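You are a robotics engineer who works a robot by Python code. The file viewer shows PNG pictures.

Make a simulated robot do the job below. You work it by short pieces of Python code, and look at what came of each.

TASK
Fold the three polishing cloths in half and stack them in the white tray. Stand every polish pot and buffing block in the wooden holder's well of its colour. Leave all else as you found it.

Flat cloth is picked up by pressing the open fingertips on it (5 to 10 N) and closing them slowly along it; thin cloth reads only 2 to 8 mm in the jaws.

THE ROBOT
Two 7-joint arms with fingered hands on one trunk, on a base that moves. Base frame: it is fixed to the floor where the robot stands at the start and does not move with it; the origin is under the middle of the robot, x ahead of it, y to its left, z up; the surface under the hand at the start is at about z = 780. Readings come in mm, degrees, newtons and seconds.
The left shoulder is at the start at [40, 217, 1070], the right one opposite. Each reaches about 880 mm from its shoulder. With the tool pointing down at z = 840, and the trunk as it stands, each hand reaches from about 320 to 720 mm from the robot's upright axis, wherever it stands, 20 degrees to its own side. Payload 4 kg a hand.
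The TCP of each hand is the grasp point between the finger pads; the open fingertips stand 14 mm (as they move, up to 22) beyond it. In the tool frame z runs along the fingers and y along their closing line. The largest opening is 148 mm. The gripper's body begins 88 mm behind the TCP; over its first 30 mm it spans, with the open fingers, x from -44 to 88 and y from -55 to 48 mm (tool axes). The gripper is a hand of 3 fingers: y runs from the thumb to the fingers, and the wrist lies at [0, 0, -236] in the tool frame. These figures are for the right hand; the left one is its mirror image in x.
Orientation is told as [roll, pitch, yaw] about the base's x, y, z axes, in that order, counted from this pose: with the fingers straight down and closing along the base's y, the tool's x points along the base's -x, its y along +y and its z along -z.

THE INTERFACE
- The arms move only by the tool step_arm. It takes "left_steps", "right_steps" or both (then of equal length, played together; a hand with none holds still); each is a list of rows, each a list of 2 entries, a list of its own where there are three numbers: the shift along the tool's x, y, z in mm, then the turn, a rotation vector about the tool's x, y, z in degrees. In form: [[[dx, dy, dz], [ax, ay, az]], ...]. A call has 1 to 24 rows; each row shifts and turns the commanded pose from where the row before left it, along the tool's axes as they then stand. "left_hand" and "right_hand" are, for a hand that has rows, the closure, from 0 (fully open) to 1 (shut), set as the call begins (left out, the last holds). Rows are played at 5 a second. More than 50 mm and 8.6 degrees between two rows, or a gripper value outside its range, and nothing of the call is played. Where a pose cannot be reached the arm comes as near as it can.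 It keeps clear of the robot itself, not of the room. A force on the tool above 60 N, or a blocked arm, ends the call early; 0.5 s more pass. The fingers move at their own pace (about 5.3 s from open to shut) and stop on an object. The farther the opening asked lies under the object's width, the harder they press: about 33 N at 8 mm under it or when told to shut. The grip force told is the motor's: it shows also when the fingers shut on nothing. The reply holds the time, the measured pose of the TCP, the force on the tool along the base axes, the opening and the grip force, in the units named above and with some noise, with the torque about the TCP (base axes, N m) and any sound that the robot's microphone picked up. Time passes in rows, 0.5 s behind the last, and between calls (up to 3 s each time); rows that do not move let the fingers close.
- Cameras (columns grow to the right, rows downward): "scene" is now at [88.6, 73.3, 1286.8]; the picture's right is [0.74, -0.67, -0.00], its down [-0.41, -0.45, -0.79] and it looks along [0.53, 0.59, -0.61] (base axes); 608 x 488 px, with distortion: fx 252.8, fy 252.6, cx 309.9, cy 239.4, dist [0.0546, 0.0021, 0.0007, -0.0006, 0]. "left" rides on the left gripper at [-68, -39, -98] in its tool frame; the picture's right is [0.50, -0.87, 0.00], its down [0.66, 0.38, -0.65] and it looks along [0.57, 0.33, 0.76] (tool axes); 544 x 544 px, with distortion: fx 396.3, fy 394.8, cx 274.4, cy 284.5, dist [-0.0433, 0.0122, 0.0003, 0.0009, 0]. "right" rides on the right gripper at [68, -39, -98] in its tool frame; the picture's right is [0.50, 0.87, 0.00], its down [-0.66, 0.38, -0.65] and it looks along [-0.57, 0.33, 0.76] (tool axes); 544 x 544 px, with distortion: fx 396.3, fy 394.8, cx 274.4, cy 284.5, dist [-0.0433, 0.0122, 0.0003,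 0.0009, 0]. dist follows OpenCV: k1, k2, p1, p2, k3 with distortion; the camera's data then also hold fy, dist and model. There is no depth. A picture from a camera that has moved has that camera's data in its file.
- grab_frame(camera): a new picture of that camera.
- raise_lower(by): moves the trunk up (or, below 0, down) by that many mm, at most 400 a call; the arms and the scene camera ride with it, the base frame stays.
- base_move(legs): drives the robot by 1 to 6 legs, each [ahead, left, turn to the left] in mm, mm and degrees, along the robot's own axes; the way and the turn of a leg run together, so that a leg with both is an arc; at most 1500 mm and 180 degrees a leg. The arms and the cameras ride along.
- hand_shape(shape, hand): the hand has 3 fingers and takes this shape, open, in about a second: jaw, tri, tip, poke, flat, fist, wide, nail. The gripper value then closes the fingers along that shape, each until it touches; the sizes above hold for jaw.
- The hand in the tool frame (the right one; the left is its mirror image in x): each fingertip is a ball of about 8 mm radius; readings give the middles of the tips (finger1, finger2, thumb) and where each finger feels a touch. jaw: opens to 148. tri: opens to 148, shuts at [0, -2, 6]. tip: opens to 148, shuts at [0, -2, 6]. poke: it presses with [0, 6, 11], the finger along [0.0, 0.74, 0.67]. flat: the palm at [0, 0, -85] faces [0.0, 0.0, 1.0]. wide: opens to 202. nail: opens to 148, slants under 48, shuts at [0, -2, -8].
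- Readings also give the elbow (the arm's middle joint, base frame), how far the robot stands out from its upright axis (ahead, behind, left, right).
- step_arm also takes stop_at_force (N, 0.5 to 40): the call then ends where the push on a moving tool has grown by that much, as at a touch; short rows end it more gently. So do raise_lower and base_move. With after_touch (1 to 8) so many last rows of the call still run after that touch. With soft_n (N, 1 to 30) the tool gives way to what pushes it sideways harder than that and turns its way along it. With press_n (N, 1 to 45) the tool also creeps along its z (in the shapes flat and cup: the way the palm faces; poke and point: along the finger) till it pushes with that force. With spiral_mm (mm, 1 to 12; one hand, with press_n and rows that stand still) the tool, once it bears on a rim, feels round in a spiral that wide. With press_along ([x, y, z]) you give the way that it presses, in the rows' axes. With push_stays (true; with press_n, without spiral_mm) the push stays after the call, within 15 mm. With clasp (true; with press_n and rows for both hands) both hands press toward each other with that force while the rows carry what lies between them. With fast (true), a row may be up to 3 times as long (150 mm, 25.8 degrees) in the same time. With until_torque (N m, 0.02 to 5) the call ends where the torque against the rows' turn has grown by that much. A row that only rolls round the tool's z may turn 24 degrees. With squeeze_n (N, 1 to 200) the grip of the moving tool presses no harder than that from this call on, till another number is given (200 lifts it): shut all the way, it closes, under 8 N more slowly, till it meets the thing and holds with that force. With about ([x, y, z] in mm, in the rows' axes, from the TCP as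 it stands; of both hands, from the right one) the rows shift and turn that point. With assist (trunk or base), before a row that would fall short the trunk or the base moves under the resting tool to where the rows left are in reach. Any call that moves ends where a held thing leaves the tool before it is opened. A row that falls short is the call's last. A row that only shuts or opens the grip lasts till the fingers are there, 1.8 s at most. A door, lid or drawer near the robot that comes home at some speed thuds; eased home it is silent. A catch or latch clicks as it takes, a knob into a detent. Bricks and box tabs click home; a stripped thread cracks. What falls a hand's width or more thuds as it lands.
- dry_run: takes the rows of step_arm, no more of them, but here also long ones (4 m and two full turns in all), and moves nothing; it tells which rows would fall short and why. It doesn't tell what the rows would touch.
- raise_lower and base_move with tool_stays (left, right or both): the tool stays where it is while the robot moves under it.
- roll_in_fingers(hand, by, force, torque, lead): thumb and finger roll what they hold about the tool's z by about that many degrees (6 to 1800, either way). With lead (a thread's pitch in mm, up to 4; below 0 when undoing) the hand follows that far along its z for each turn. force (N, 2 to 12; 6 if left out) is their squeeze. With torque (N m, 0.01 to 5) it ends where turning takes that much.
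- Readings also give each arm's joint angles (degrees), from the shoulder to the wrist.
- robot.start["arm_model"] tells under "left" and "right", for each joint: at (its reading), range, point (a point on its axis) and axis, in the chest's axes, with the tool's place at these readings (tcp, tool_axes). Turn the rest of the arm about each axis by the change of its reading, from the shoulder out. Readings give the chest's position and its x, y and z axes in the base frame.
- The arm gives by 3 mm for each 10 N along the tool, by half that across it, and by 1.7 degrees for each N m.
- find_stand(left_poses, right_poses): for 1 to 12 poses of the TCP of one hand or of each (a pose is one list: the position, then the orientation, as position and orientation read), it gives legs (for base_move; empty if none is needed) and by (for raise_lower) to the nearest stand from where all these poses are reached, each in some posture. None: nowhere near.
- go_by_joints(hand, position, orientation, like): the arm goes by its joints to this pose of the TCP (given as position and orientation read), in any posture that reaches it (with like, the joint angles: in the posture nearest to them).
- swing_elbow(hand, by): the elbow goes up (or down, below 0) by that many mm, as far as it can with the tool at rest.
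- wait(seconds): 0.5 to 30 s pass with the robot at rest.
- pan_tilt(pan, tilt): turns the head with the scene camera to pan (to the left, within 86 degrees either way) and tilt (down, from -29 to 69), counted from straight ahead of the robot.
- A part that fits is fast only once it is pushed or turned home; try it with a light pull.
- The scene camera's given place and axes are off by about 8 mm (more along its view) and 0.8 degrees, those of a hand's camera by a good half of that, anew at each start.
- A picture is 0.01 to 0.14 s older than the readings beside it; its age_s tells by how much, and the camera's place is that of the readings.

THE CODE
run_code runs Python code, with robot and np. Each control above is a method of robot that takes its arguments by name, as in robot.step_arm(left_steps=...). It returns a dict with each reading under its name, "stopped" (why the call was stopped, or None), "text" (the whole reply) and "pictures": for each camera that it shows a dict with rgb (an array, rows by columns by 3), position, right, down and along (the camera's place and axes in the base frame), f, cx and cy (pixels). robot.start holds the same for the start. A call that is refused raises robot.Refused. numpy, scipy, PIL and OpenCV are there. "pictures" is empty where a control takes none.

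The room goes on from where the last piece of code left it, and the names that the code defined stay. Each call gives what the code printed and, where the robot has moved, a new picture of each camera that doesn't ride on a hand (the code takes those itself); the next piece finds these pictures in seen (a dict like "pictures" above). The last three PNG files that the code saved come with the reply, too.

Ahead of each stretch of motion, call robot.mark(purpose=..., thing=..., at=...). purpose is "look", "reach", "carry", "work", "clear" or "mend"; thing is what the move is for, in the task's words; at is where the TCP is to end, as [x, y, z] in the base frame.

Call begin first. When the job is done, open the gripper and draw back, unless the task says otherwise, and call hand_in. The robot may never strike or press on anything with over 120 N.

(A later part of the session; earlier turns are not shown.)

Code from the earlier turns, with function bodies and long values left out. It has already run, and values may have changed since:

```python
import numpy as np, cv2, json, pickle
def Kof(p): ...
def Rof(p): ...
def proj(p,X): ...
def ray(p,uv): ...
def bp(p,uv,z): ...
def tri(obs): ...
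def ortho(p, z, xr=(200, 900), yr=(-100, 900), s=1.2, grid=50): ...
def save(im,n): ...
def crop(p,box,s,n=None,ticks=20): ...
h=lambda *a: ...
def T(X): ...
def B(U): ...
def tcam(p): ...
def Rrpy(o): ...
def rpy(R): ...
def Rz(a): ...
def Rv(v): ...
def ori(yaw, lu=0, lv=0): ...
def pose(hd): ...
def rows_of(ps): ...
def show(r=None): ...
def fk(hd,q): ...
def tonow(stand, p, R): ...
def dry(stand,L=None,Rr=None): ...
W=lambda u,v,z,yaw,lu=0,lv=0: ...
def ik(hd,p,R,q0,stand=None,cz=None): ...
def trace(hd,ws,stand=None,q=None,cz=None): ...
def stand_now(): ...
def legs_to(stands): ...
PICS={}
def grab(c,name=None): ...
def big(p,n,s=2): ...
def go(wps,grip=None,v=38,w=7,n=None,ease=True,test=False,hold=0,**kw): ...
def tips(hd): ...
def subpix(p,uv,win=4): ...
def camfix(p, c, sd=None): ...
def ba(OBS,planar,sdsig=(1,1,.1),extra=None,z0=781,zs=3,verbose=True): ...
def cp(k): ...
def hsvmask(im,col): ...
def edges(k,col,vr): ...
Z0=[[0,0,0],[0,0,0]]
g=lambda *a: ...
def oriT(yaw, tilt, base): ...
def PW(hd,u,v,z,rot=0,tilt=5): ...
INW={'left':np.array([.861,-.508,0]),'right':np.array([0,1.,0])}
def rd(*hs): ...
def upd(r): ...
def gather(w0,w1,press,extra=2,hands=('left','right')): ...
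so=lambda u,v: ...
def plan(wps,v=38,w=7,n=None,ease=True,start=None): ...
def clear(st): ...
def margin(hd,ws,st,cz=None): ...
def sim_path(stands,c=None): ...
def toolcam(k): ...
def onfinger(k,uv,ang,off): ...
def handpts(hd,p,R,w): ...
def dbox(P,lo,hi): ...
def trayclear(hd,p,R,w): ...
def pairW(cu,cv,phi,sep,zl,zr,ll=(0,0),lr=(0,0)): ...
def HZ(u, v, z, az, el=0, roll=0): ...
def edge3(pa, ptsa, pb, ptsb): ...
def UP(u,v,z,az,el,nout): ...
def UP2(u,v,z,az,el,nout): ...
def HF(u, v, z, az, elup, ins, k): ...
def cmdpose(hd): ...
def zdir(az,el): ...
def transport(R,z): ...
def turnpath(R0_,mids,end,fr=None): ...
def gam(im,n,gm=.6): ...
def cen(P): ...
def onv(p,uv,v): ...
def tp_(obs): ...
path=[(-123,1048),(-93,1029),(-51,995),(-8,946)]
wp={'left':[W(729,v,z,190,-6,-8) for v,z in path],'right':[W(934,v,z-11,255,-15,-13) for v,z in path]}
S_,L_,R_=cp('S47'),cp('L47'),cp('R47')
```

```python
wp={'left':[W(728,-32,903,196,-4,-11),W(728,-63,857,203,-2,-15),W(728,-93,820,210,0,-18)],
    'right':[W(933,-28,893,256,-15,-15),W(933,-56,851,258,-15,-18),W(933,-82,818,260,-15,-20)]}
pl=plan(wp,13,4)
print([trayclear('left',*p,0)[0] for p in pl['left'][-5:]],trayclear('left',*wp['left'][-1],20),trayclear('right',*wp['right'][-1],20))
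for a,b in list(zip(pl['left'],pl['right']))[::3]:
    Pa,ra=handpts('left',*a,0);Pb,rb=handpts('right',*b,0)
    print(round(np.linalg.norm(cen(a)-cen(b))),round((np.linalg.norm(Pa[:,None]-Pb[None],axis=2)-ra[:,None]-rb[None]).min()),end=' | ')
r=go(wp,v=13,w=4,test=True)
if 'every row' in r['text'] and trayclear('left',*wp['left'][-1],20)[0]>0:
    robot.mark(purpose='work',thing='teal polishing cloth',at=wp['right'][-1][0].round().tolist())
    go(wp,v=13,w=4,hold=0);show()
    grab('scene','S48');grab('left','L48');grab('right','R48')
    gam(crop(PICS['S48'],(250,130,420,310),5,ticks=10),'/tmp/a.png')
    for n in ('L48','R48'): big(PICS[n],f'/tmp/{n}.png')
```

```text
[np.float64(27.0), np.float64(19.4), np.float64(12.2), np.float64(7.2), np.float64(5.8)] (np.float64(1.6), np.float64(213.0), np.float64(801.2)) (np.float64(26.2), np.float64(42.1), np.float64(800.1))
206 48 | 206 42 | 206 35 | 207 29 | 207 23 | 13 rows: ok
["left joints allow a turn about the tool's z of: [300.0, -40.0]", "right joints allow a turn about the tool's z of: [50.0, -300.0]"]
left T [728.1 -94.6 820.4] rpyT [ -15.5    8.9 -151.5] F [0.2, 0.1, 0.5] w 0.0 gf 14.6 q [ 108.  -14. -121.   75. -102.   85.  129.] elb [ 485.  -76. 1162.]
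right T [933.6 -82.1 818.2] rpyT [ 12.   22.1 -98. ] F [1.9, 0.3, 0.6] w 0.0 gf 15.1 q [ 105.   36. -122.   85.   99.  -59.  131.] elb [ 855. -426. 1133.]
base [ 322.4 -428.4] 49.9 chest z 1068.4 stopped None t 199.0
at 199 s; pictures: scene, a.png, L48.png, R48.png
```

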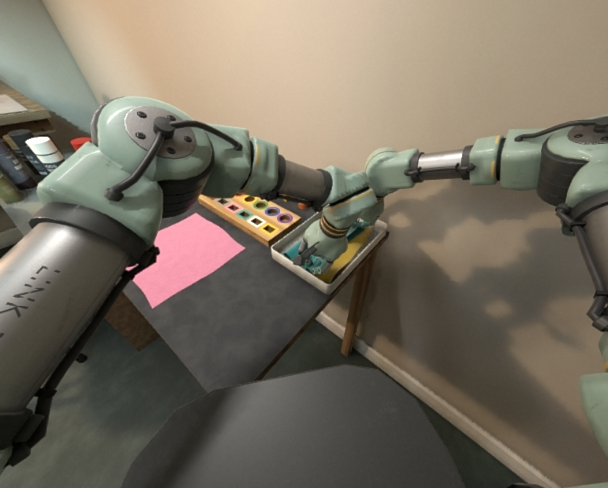

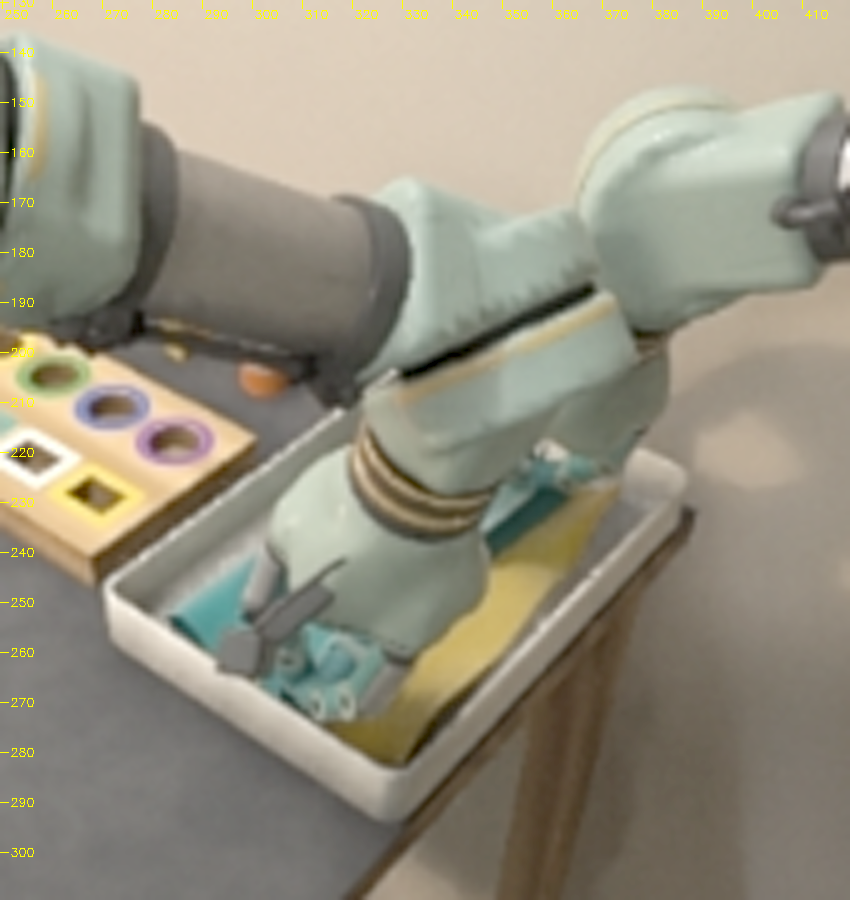

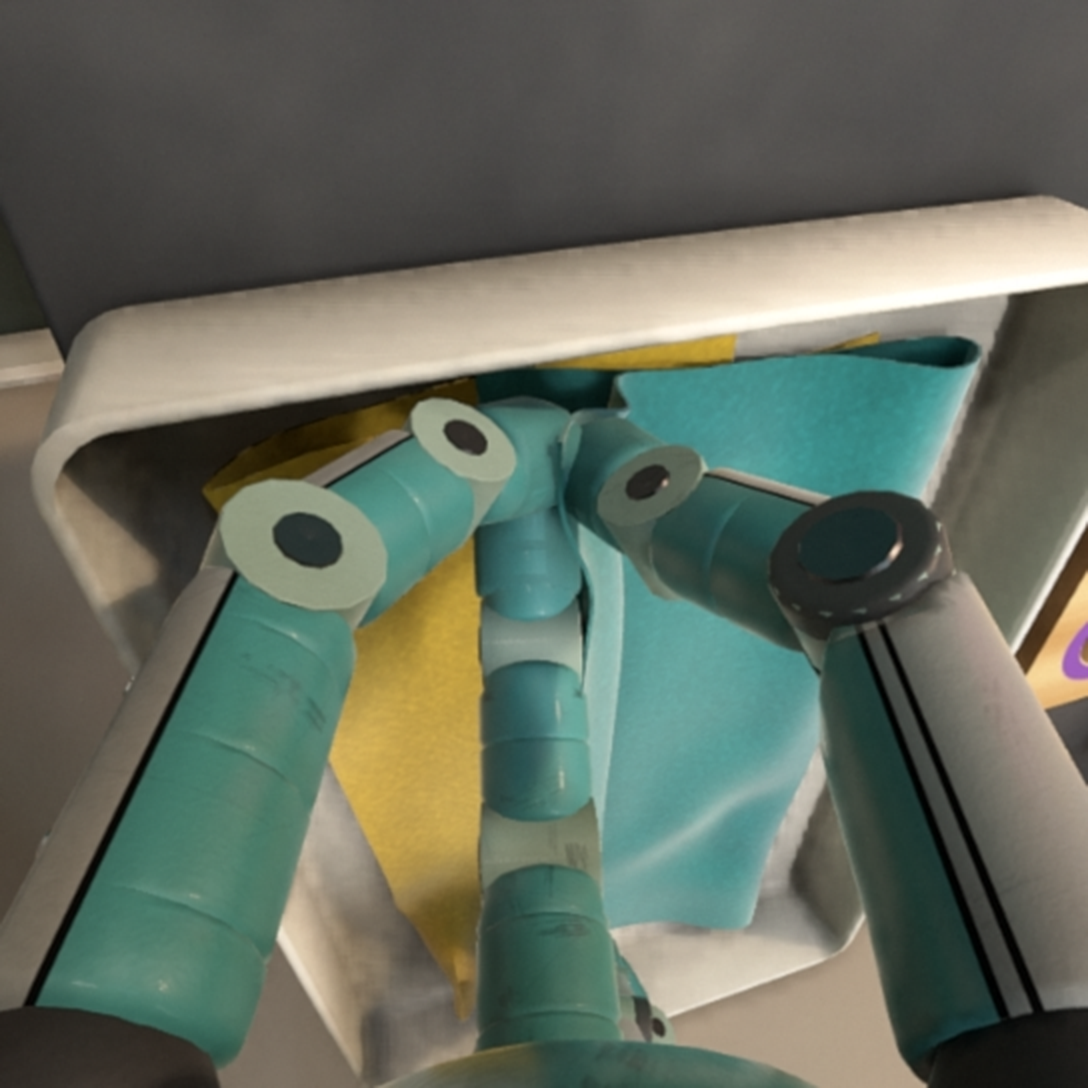

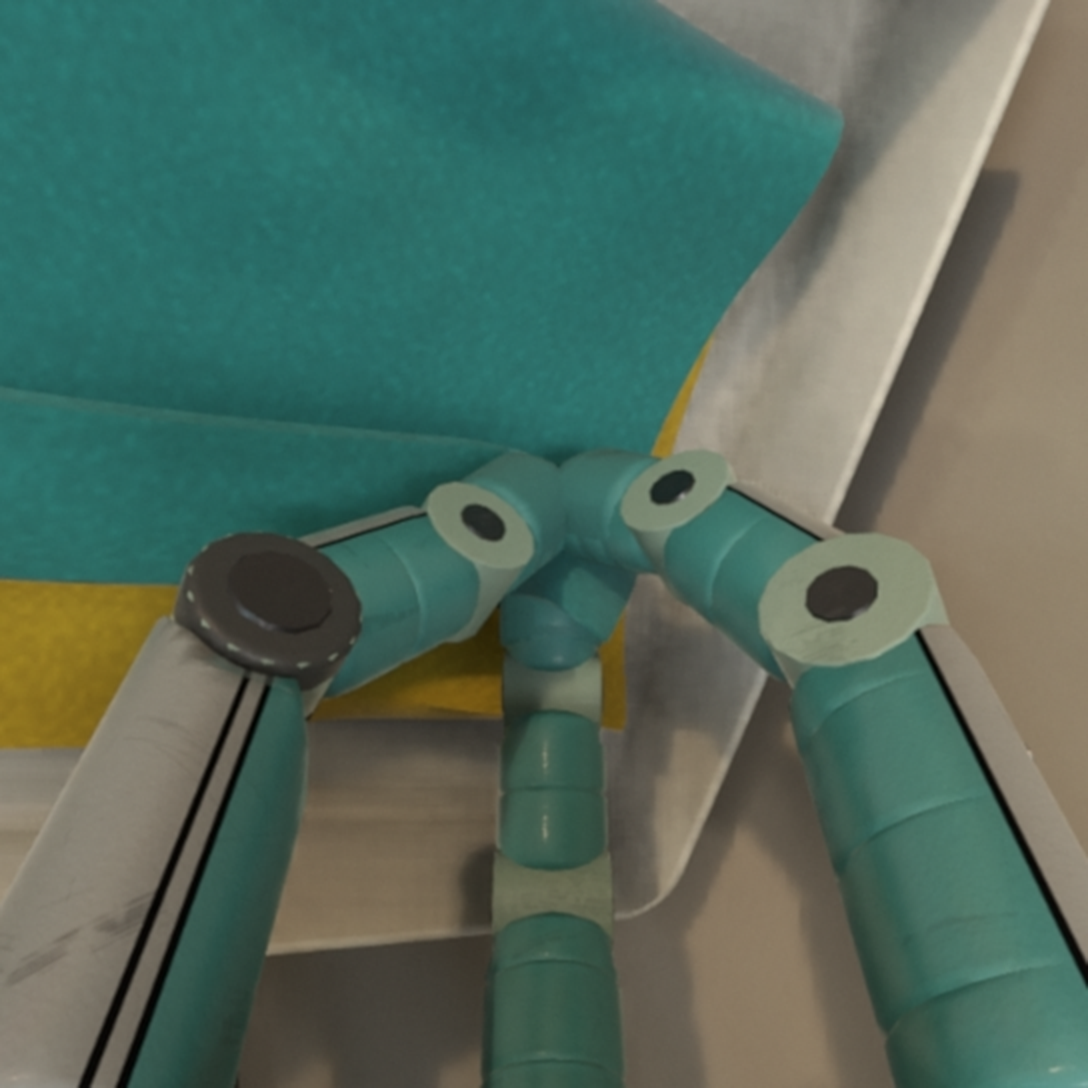

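```python
robot.mark(purpose='clear',thing='teal polishing cloth',at=W(900,-150,960,0)[0].round().tolist())
r=upd(robot.step_arm(left_steps=[Z0]*2,right_steps=[Z0]*2,left_hand=1-19/148,right_hand=1-22/148));show()
wp={'left':[W(732,-110,824,210,0,-12),W(734,-126,850,205,-2,-8),W(700,-140,950,185,-5,-5)],
    'right':[W(933,-104,821,260,-15,-13),W(930,-126,845,262,-15,-8),W(900,-160,950,275,-15,-5)]}
pl=plan(wp,16,4)
print([trayclear('left',*p,20)[0] for p in pl['left']],[trayclear('right',*p,22)[0] for p in pl['right']])
w1={hd:x[:2] for hd,x in wp.items()}
go(w1,v=10,w=3);show()
grab('left','L49');grab('right','R49')
for n in ('L49','R49'): big(PICS[n],f'/tmp/{n}.png')
```

```text
left T [728.1 -94.6 820.6] rpyT [ -15.5    8.9 -151.5] F [-0.5, 0.1, 0.6] w 19.9 gf 0.1 q [ 108.  -14. -121.   75. -102.   85.  129.] elb [ 485.  -76. 1163.]
right T [933.1 -82.1 817.9] rpyT [ 12.   22.1 -98. ] F [2.6, 0.8, 0.8] w 22.7 gf 0.0 q [ 105.   35. -122.   85.   99.  -59.  131.] elb [ 855. -426. 1133.]
base [ 322.4 -428.4] 49.9 chest z 1068.3 stopped None t 200.3
[np.float64(1.9), np.float64(3.9), np.float64(7.7), np.float64(12.4), np.float64(21.0), np.float64(29.7), np.float64(39.4), np.float64(50.4), np.float64(61.9), np.float64(74.0), np.float64(86.7), np.float64(100.1), np.float64(111.4), np.float64(117.2)] [np.float64(25.7), np.float64(22.5), np.float64(17.6), np.float64(14.1), np.float64(18.7), np.float64(24.5), np.float64(33.7), np.float64(45.4), np.float64(55.7), np.float64(67.8), np.float64(81.2), np.float64(95.6), np.float64(107.7), np.float64(113.9)]
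["left joints allow a turn about the tool's z of: [290.0, -50.0]", "right joints allow a turn about the tool's z of: [50.0, -310.0]"]
left T [ 734.2 -126.2  849.6] rpyT [  -6.5    5.2 -154.9] F [-0.4, -0.5, -0.3] w 19.9 gf 0.0 q [ 109.  -12. -114.   75.  -97.   85.  121.] elb [ 474.  -63. 1171.]
right T [ 929.9 -126.   844.9] rpyT [ 14.    9.9 -96.4] F [1.5, 0.9, 0.1] w 22.4 gf 0.1 q [ 109.   35. -123.   86.  112.  -76.  129.] elb [ 850. -428. 1158.]
base [ 322.4 -428.4] 49.9 chest z 1068.8 stopped None t 202.3
at 202 s; pictures: scene, L49.png, R49.png
```

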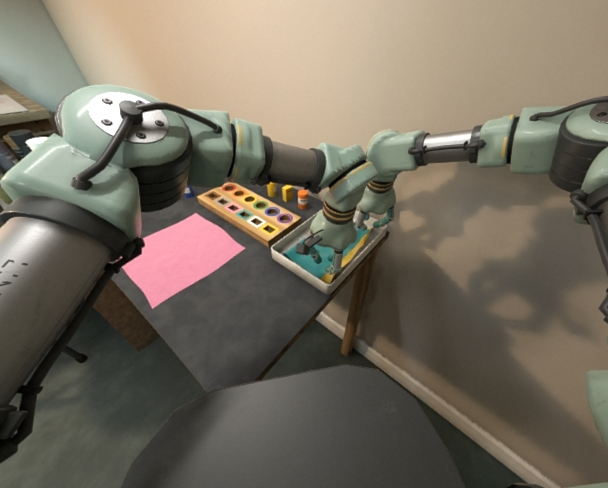

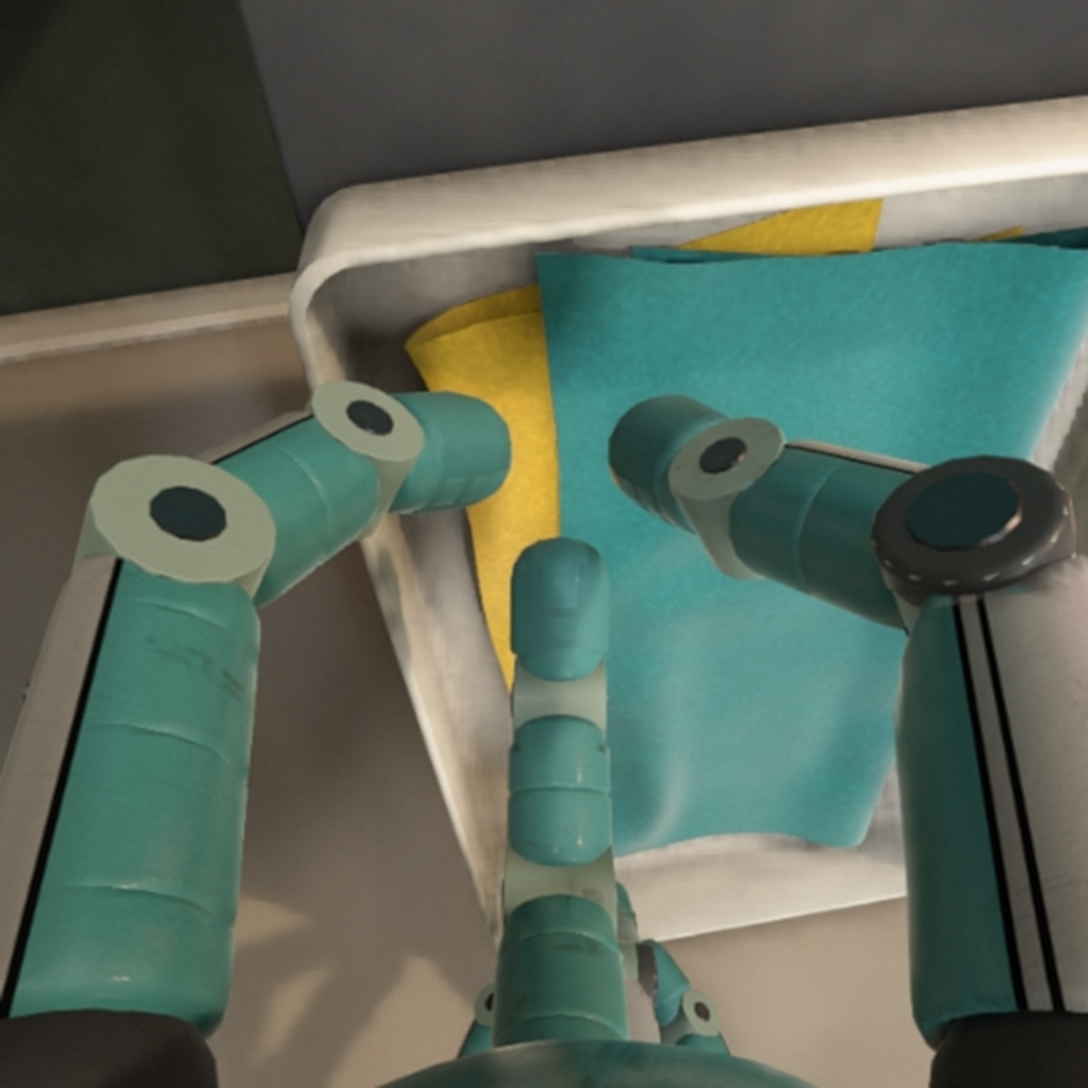

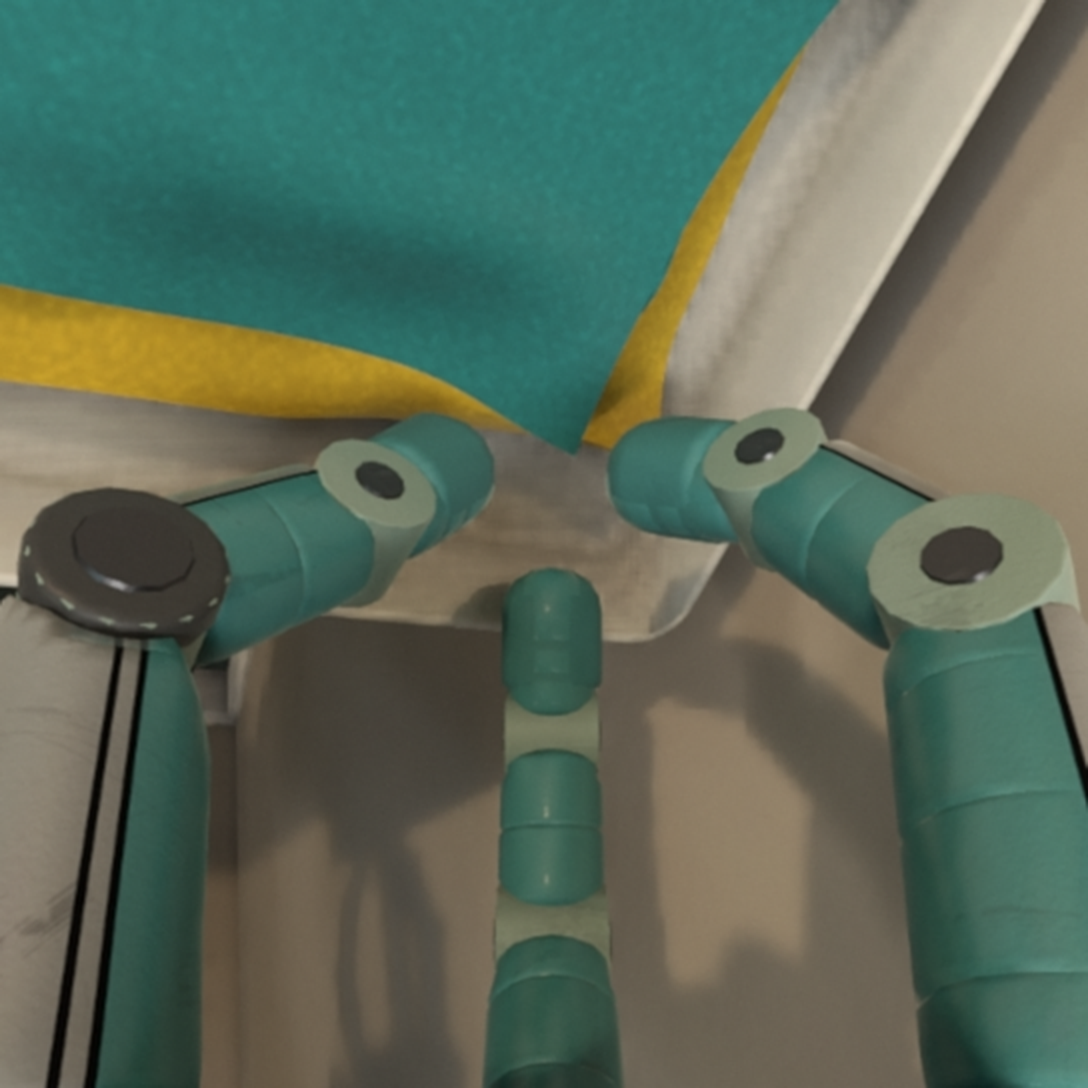

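```python
L_,R_=cp('L49'),cp('R49')
print(T(bp(L_,(268,127),792)).round(),T(bp(L_,(316,123),790)).round(),T(bp(R_,(288,227),800)).round(),T(bp(R_,(100,160),795)).round(),T(bp(L_,(430,422),795)).round())
def sheet(names,n,cols=5,s=300):
    ims=[]
    for k in names:
        im=cv2.resize(PICS[k]['rgb'],(s,s),interpolation=cv2.INTER_AREA).copy();st=PICS[k]['st'];hd='left' if k[0]=='L' else 'right'
        cv2.putText(im,f"{k} z{st[hd+'_position'][2]:.0f} w{st[hd+'_grip_width']:.0f}",(3,14),0,.5,(255,255,255),1);ims.append(im)
    while len(ims)%cols: ims.append(np.zeros_like(ims[0]))
    save(np.vstack([np.hstack(ims[i:i+cols]) for i in range(0,len(ims),cols)]),n)
Ls=[k for k in PICS if k[0]=='L' and int(''.join(c for c in k if c.isdigit()))<34];Rs=[k for k in PICS if k[0]=='R' and int(''.join(c for c in k if c.isdigit()))<34]
sheet(Ls,'/tmp/a.png',6,260);sheet(Rs,'/tmp/b.png',6,260)
for k in Ls+Rs:
    st=PICS[k]['st'];hd='left' if k[0]=='L' else 'right'
    print(k,T(np.array(st[hd+'_position'])).round(),st[hd+'_orientation'],st[hd+'_grip_width'],st[hd+'_grip_force'],st[hd+'_contact_force'])
```

```text
[ 714. -121.  792.] [ 716. -101.  790.] [ 950. -128.  800.] [ 873. -120.  795.] [985.  -3. 795.]
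Traceback (most recent call last):
  File "code92", line 11, in <module>
    sheet(Ls,'/tmp/a.png',6,260);sheet(Rs,'/tmp/b.png',6,260)
    ~~~~~^^^^^^^^^^^^^^^^^^^^^^^
  File "code92", line 6, in sheet
    im=cv2.resize(PICS[k]['rgb'],(s,s),interpolation=cv2.INTER_AREA).copy();st=PICS[k]['st'];hd='left' if k[0]=='L' else 'right'
                                                                               ~~~~~~~^^^^^^
KeyError: 'st'
at 202 s; pictures: none, as the robot has not moved
```

```python
Ls=[k for k in Ls if 'st' in PICS[k] and 'left_position' in PICS[k]['st']];Rs=[k for k in Rs if 'st' in PICS[k] and 'right_position' in PICS[k]['st']]
sheet(Ls,'/tmp/a.png',6,260);sheet(Rs,'/tmp/b.png',6,260)
for k in Ls+Rs:
    st=PICS[k]['st'];hd='left' if k[0]=='L' else 'right'
    print(k,T(np.array(st[hd+'_position'])).round(),st[hd+'_orientation'],st[hd+'_grip_width'],st[hd+'_grip_force'],st[hd+'_contact_force'])
print(INW)
```

```text
L1 [ 251.  708. 1035.] [-0.2, 0.0, 39.4] 147.8 0.0 [-0.1, -0.1, -0.1]
L2 [554. 622. 901.] [2.9, -4.9, 75.1] 62.4 0.0 [-0.7, -0.2, 0.5]
L3 [554. 626. 798.] [2.8, -5.4, 75.2] 63.0 0.1 [-0.3, -0.9, 7.6]
L4 [553. 611. 798.] [3.0, -5.4, 75.2] 21.3 0.1 [-3.1, -1.1, 7.1]
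L4b [553. 611. 798.] [3.0, -5.4, 75.2] 21.3 0.1 [-3.1, -1.1, 7.1]
L4c [554. 611. 796.] [3.0, -5.5, 75.1] 15.7 0.1 [-0.1, -0.3, 4.4]
L4d [555. 610. 798.] [2.8, -5.6, 75.1] 0.0 32.9 [0.6, -0.2, 5.6]
L5 [553. 622. 832.] [2.7, -4.0, 75.6] 101.9 0.0 [-0.2, -0.6, 0.1]
L6 [560. 628. 798.] [2.5, -4.0, 68.7] 100.5 0.1 [-0.2, -0.2, 8.3]
L7 [559. 622. 798.] [2.3, -4.4, 68.7] 66.6 0.1 [-0.7, 2.4, 9.4]
L8 [561. 621. 798.] [2.5, -4.2, 68.5] 64.7 0.0 [2.8, 2.8, 10.9]
L9 [559. 611. 798.] [1.4, -2.3, 69.0] 35.8 0.0 [0.1, 0.3, 0.3]
L10 [557. 604. 799.] [0.4, -0.8, 69.0] 0.0 11.3 [-1.3, 1.0, 3.7]
L11 [557. 603. 828.] [0.2, 0.0, 68.4] 0.0 12.2 [-0.1, -0.5, -0.4]
L12 [557. 603. 828.] [0.2, 0.0, 68.5] 0.0 11.7 [-0.2, -0.4, -0.2]
L15 [551. 604. 955.] [0.0, 0.0, 75.4] 0.0 12.1 [-0.2, -0.2, 0.0]
L17 [569. 111. 986.] [0.0, 0.0, 101.1] 0.0 11.7 [0.1, 0.1, 0.1]
L18 [736.  16. 968.] [-1.8, 2.3, 165.1] 0.0 11.4 [0.3, -0.1, -0.1]
L19 [ 735. -129.  823.] [0.2, 0.3, 165.5] 0.0 12.0 [0.1, 0.0, 0.4]
L20 [ 735. -130.  827.] [0.0, -0.2, 165.0] 20.2 0.0 [0.3, -0.3, 0.2]
L21 [ 715. -114.  899.] [0.0, 0.0, 155.7] 19.6 0.1 [0.1, -0.6, 0.3]
L22 [554.  97. 850.] [2.5, -4.3, 73.5] 98.8 0.0 [-0.1, -0.3, 0.4]
L23 [554.  82. 795.] [2.4, -4.5, 73.6] 20.4 0.9 [-0.1, 2.8, 5.9]
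L24 [554.  75. 796.] [0.9, -1.6, 74.1] 10.9 12.1 [0.1, 0.0, 0.9]
L25 [554.  76. 846.] [0.5, -0.9, 73.5] 0.0 0.1 [0.1, -0.2, -0.3]
L26 [555.  84. 830.] [1.8, -3.6, 74.0] 70.6 0.2 [0.0, -0.6, 1.1]
L27 [560.  64. 798.] [0.7, -1.3, 73.7] 36.7 0.1 [-0.3, 0.1, 1.0]
L28 [556.  55. 800.] [0.3, -0.5, 73.6] 0.0 12.2 [1.5, 1.3, 5.0]
L29 [554.  58. 845.] [0.4, -0.3, 73.7] 0.0 11.8 [0.2, -0.6, -0.1]
L30 [576.  67. 980.] [-0.1, -0.1, 80.4] 0.0 12.1 [-0.4, -0.5, -0.6]
L31 [734.  10. 974.] [-1.5, 2.3, 165.2] 0.0 3.4 [0.0, 0.0, 0.1]
L32 [469. 189. 974.] [-0.1, 0.1, 100.6] 59.1 0.1 [0.1, -0.2, 0.3]
L33 [ 519.   62. 1016.] [0.6, 82.0, -176.2] 45.9 0.0 [-0.6, 1.2, 1.2]
R1 [472. 485. 984.] [0.0, 0.1, 39.3] 147.8 0.1 [-0.1, -0.1, -0.1]
R2 [553. 377. 901.] [-6.1, -0.1, 15.2] 62.7 0.0 [-0.1, 0.3, -0.6]
R3 [550. 374. 797.] [-5.6, 0.0, 15.1] 63.3 0.0 [-0.2, 0.5, 7.7]
R4 [551. 388. 794.] [-5.9, -0.1, 15.3] 2.2 0.1 [-0.3, -1.4, 3.6]
R4b [551. 388. 794.] [-5.9, -0.1, 15.3] 2.2 0.1 [-0.3, -1.4, 3.6]
R4c [552. 390. 798.] [-5.6, -0.3, 15.3] 0.0 0.1 [-1.5, 3.3, 11.7]
R4d [553. 388. 794.] [-5.9, -0.2, 15.3] 0.0 28.5 [2.4, 1.5, 5.5]
R5 [550. 372. 833.] [-5.0, 0.4, 15.3] 100.0 0.1 [-0.2, -0.2, 0.8]
R6 [529. 376. 798.] [-4.3, 0.0, 6.2] 100.5 0.1 [-1.0, 0.9, 9.2]
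R7 [531. 384. 797.] [-4.5, -0.1, 6.5] 43.1 24.9 [-0.2, 0.3, 0.2]
R8 [532. 383. 798.] [-4.5, -0.2, 6.4] 66.1 0.1 [1.2, 0.3, 2.2]
R12 [562. 379. 797.] [-4.4, 0.2, 6.6] 64.7 0.0 [-3.2, -0.1, 4.7]
R13 [563. 387. 796.] [-4.5, 0.2, 6.5] 33.6 0.1 [-3.4, -0.5, 5.1]
R14 [566. 394. 798.] [-1.7, -0.3, 6.0] 0.0 12.0 [-0.1, -0.6, 2.9]
R15 [552. 395. 925.] [0.3, 0.2, 15.1] 0.0 12.2 [0.3, 0.1, 0.1]
R17 [666. -91. 957.] [0.0, 0.0, 40.9] 0.0 12.2 [0.9, 0.9, -0.1]
R18 [957.  16. 935.] [-25.6, -11.7, 108.0] 0.0 11.6 [2.3, 0.3, 0.1]
R19 [ 957. -103.  820.] [-22.7, -19.5, 109.2] 0.0 12.5 [3.0, 1.3, -0.4]
R20 [ 956. -108.  823.] [-23.6, -15.5, 108.5] 23.2 0.0 [2.3, 0.4, 0.0]
R21 [ 905. -160.  894.] [-17.5, -3.1, 95.8] 23.2 0.1 [1.0, 0.3, -0.4]
R22 [ 550. -168.  850.] [-5.2, -0.2, 13.9] 98.3 0.1 [-0.7, 0.0, -0.4]
R23 [ 549. -153.  796.] [-5.1, 0.2, 13.9] 33.3 0.1 [-0.1, -2.6, 5.2]
R24 [ 551. -142.  798.] [-1.8, -0.1, 13.5] 2.0 12.2 [-0.5, 2.3, 4.1]
R25 [ 550. -145.  846.] [-1.3, -0.1, 14.0] 1.7 11.8 [-0.7, 0.8, -0.1]
R30 [ 594. -150.  951.] [0.0, 0.2, 20.2] 1.7 12.5 [0.4, 0.0, 0.1]
R31 [951.  10. 947.] [-23.7, -11.6, 107.9] 1.7 12.2 [1.4, 0.6, -0.6]
R32 [ 600.  -50. 1127.] [4.0, -5.3, 45.0] 1.4 11.5 [1.2, 0.8, 0.6]
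R33 [ 635.   35. 1104.] [4.6, 7.5, -64.0] 1.4 12.0 [0.8, 0.2, -0.3]
{'left': array([ 0.9, -0.5,  0. ]), 'right': array([0., 1., 0.])}
at 202 s; pictures: a.png, b.png
```

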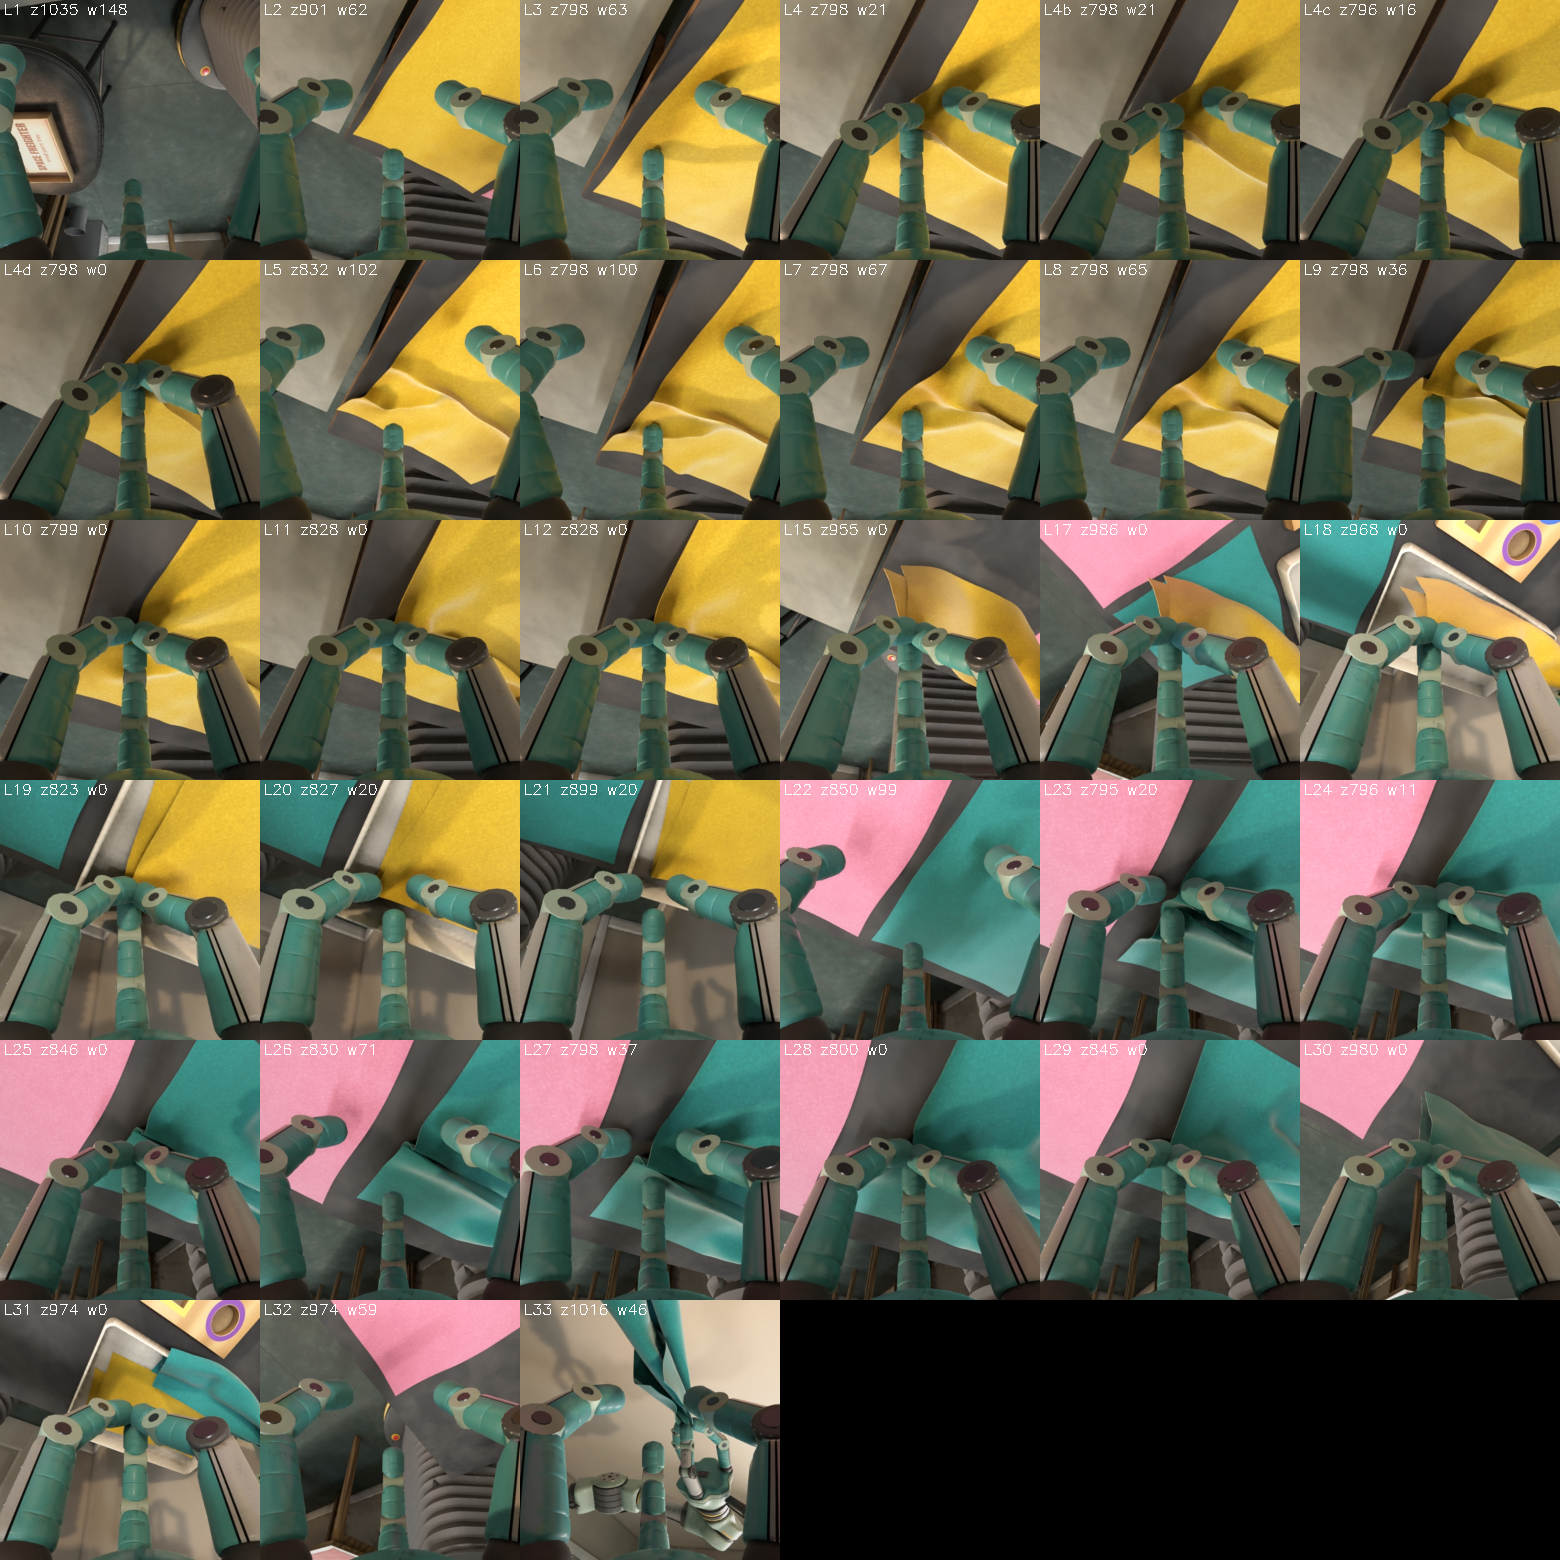

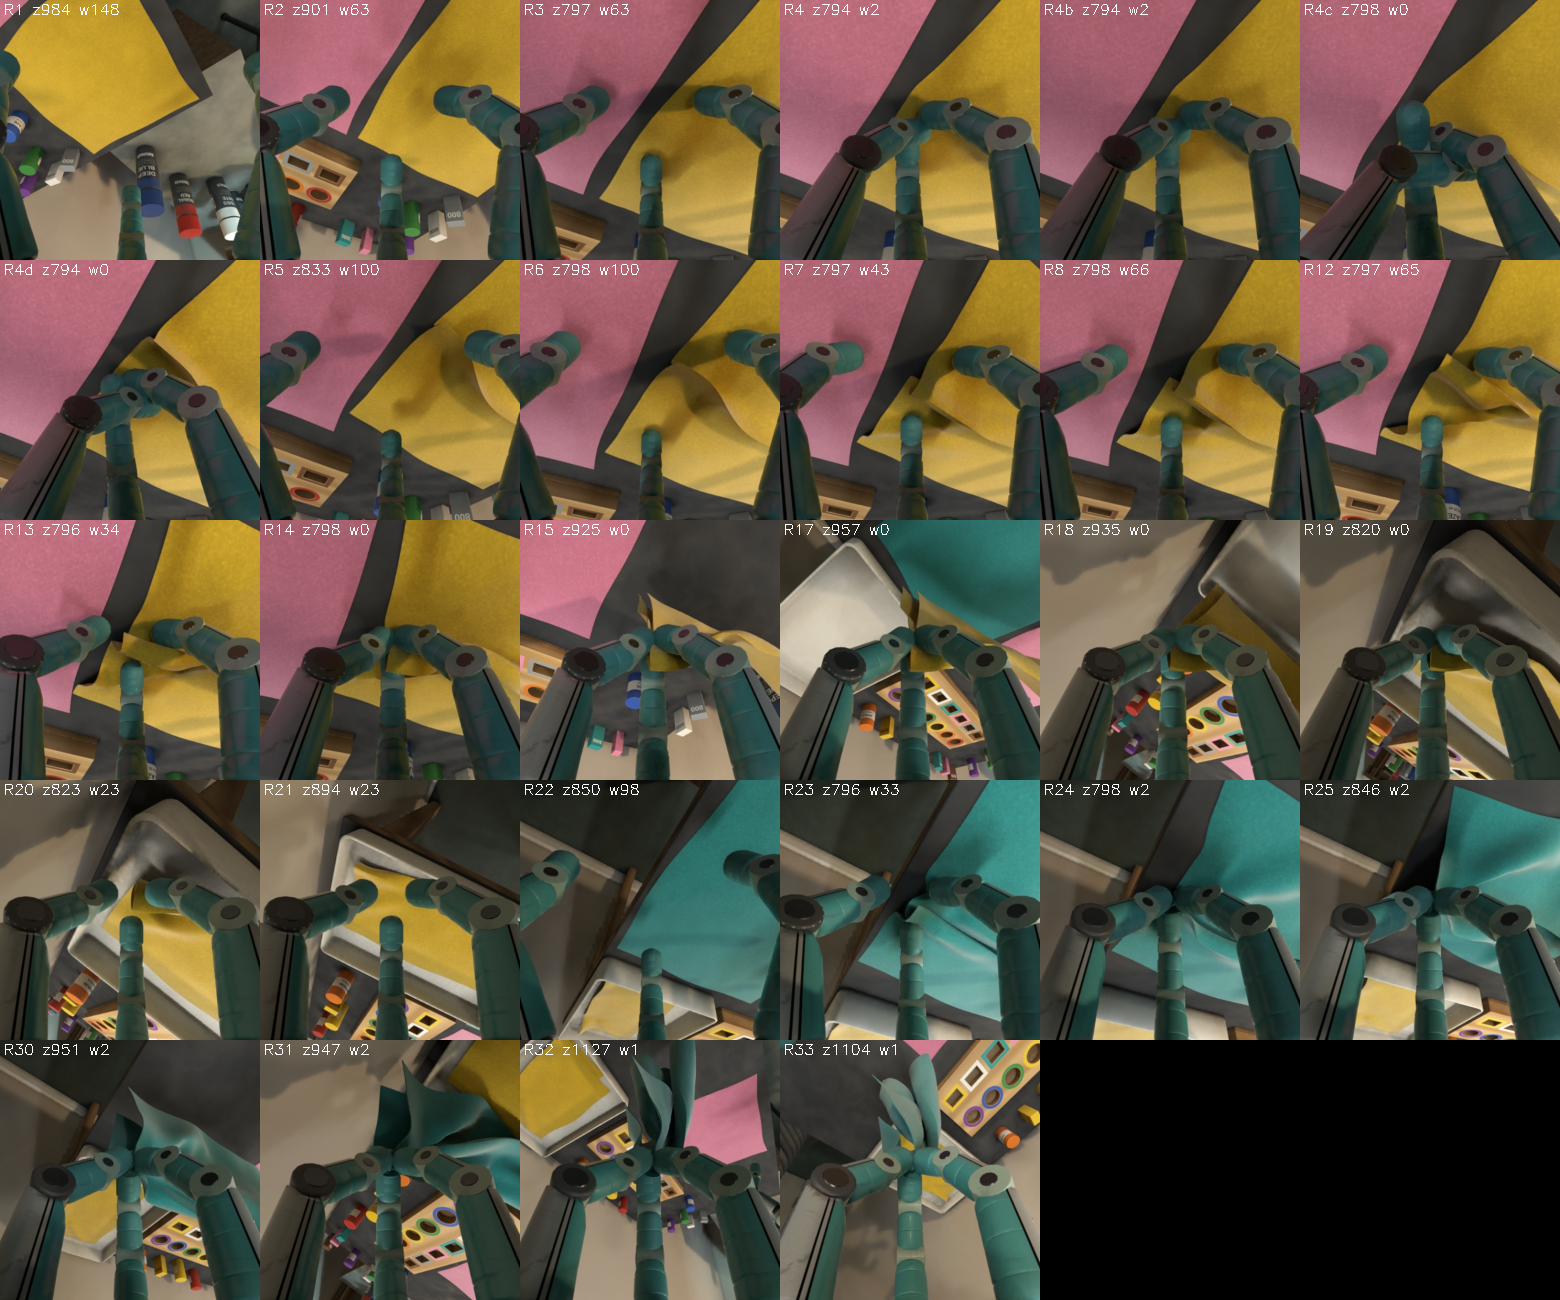

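```python
for k in ['L2','L3','L4','L4c','L5','L6','L7','L8','L9','L10','L11','L22','L23','L24','L25','L26','L27','L28','L29','L30','R2','R3','R4','R6','R7','R8','R12','R13','R14','R15','R22','R23','R24','R25']:
    st=PICS[k]['st'];hd='left' if k[0]=='L' else 'right'
    ft=np.array(st[hd+'_fingertips']);p=np.array(st[hd+'_position']);R=Rrpy(st[hd+'_orientation'])
    print(k,'w',st[hd+'_grip_width'],'Fz',st[hd+'_contact_force'][2],'r',np.hypot(ft[:,0],ft[:,1]).round(),'tz',ft[:,2],'Z',(p+ft@R.T)[:,2].round(1),st.get(hd+'_touch',''), [kk for kk in st if 'touch' in kk or 'feel' in kk])
im=np.hstack([crop(PICS[k],(120,100,440,420),2,ticks=0) for k in ('L23','L24')]);im2=np.hstack([crop(PICS[k],(120,100,440,420),2,ticks=0) for k in ('R23','R24')])
gam(np.vstack([im,im2]),'/tmp/a.png',.75)
```

```text
L2 w 62.4 Fz 0.5 r [39. 39. 39.] tz [5.8 5.5 6. ] Z [899.1 893.7 893. ]  []
L3 w 63.0 Fz 7.6 r [39. 39. 39.] tz [5.8 4.5 6. ] Z [796.5 791.5 790.2] [None, [36.4, 16.4, 14.8], None] ['left_touch', 'right_touch']
L4 w 21.3 Fz 7.1 r [ 3. 16. 30.] tz [5.7 7.  5.3] Z [792.3 790.1 790.9] [None, [12.7, 3.9, 16.5], None] ['left_touch', 'right_touch']
L4c w 15.7 Fz 4.4 r [ 8.  8. 18.] tz [4.  4.8 1. ] Z [791.2 790.1 793.6] [None, [8.9, -1.3, 13.8], None] ['left_touch', 'right_touch']
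L5 w 101.9 Fz 0.1 r [58. 58. 58.] tz [5.9 5.7 5.5] Z [830.7 823.9 823.5] [None, [10.5, 1.4, 15.2], None] ['left_touch', 'right_touch']
L6 w 100.5 Fz 8.3 r [58. 59. 57.] tz [5.9 5.2 5.1] Z [796.7 790.4 790.2] [None, [55.0, 27.5, 13.8], None] ['left_touch', 'right_touch']
L7 w 66.6 Fz 9.4 r [45. 39. 39.] tz [6.4 5.4 6.7] Z [795.1 790.4 789.4] [None, [36.4, 15.2, 15.1], None] ['left_touch']
L8 w 64.7 Fz 10.9 r [42. 40. 40.] tz [5.8 5.7 6.7] Z [795.8 790.8 789.5] [None, [36.8, 17.0, 15.0], None] ['left_touch']
L9 w 35.8 Fz 0.3 r [24. 25. 25.] tz [4.7 5.7 6.3] Z [794.1 791.4 790.8]  []
L10 w 0.0 Fz 3.7 r [9. 9. 6.] tz [5.7 8.3 7. ] Z [793.6 790.8 792.2]  []
L11 w 0.0 Fz -0.4 r [ 8. 10.  6.] tz [5.9 7.6 7. ] Z [821.9 820.2 820.8]  []
L22 w 98.8 Fz 0.4 r [57. 57. 58.] tz [6.5 5.9 5. ] Z [848.  841.2 842. ]  []
L23 w 20.4 Fz 5.9 r [16. 16. 14.] tz [5.9 3.5 4.1] Z [790.9 791.2 790.8]  []
L24 w 10.9 Fz 0.9 r [5. 8. 8.] tz [1.4 1.7 2.7] Z [794.5 794.  793. ]  []
L25 w 0.0 Fz -0.3 r [ 7. 10. 10.] tz [5.9 6.2 7.6] Z [840.3 839.8 838.4]  []
L26 w 70.6 Fz 1.1 r [43. 43. 43.] tz [5.6 5.8 5.8] Z [827.8 823.  823.2]  []
L27 w 36.7 Fz 1.0 r [27. 25. 26.] tz [5.6 5.5 5.6] Z [792.9 792.  791.9]  []
L28 w 0.0 Fz 5.0 r [ 9. 12.  2.] tz [6.5 7.1 5.9] Z [793.1 792.3 793.6]  []
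L29 w 0.0 Fz -0.1 r [ 9. 11.  2.] tz [7.5 6.6 5.9] Z [838.  838.8 839.5]  []
L30 w 0.0 Fz -0.6 r [ 9. 11.  2.] tz [7.5 6.6 5.9] Z [972.5 973.4 974.1]  []
R2 w 62.7 Fz -0.6 r [39. 39. 39.] tz [6.9 6.3 6.2] Z [892.4 893.  899.2]  []
R3 w 63.3 Fz 7.7 r [38. 38. 39.] tz [4.9 6.6 6.2] Z [790.7 788.9 794.9] [None, [-31.1, 23.0, 15.0], None] ['left_touch', 'right_touch']
R4 w 2.2 Fz 3.6 r [15. 14.  6.] tz [3.9 4.4 3.3] Z [789.8 789.7 790.5] [None, [-31.1, 23.0, 15.0], None] ['left_touch', 'right_touch']
R6 w 100.5 Fz 9.2 r [59. 58. 59.] tz [5.2 5.8 5.1] Z [790.1 789.5 796.8] [None, [-50.0, 35.7, 15.1], None] ['left_touch', 'right_touch']
R7 w 43.1 Fz 0.2 r [15. 11. 13.] tz [-4.7 -6.3 -4.1] Z [800.8 802.6 801.8]  ['left_touch']
R8 w 66.1 Fz 2.2 r [42. 41. 41.] tz [6.5 6.5 7.1] Z [789.4 789.7 793.7]  ['left_touch']
R12 w 64.7 Fz 4.7 r [38. 39. 41.] tz [5.5 5.8 7.1] Z [790.  789.5 792.9]  []
R13 w 33.6 Fz 5.1 r [24. 24. 25.] tz [6.1 6.1 6.1] Z [789.5 789.3 792.3]  []
R14 w 0.0 Fz 2.9 r [10.  9.  6.] tz [6.9 6.7 8.4] Z [790.5 790.8 789.4]  []
R15 w 0.0 Fz 0.1 r [10.  9.  6.] tz [6.9 6.7 8.4] Z [918.3 918.4 916.7]  []
R22 w 98.3 Fz -0.4 r [58. 57. 58.] tz [6.5 6.1 6.5] Z [840.2 840.9 848.3]  []
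R23 w 33.3 Fz 5.2 r [24. 23. 25.] tz [4.8 4.7 5.7] Z [790.4 790.3 792.7]  []
R24 w 2.0 Fz 4.1 r [11. 12.  9.] tz [6.5 6.6 6.2] Z [791.3 791.3 792.1]  []
R25 w 1.7 Fz -0.1 r [ 9. 12.  7.] tz [5.7 6.5 6.2] Z [840.3 839.6 840.1]  []
at 202 s; pictures: a.png
```

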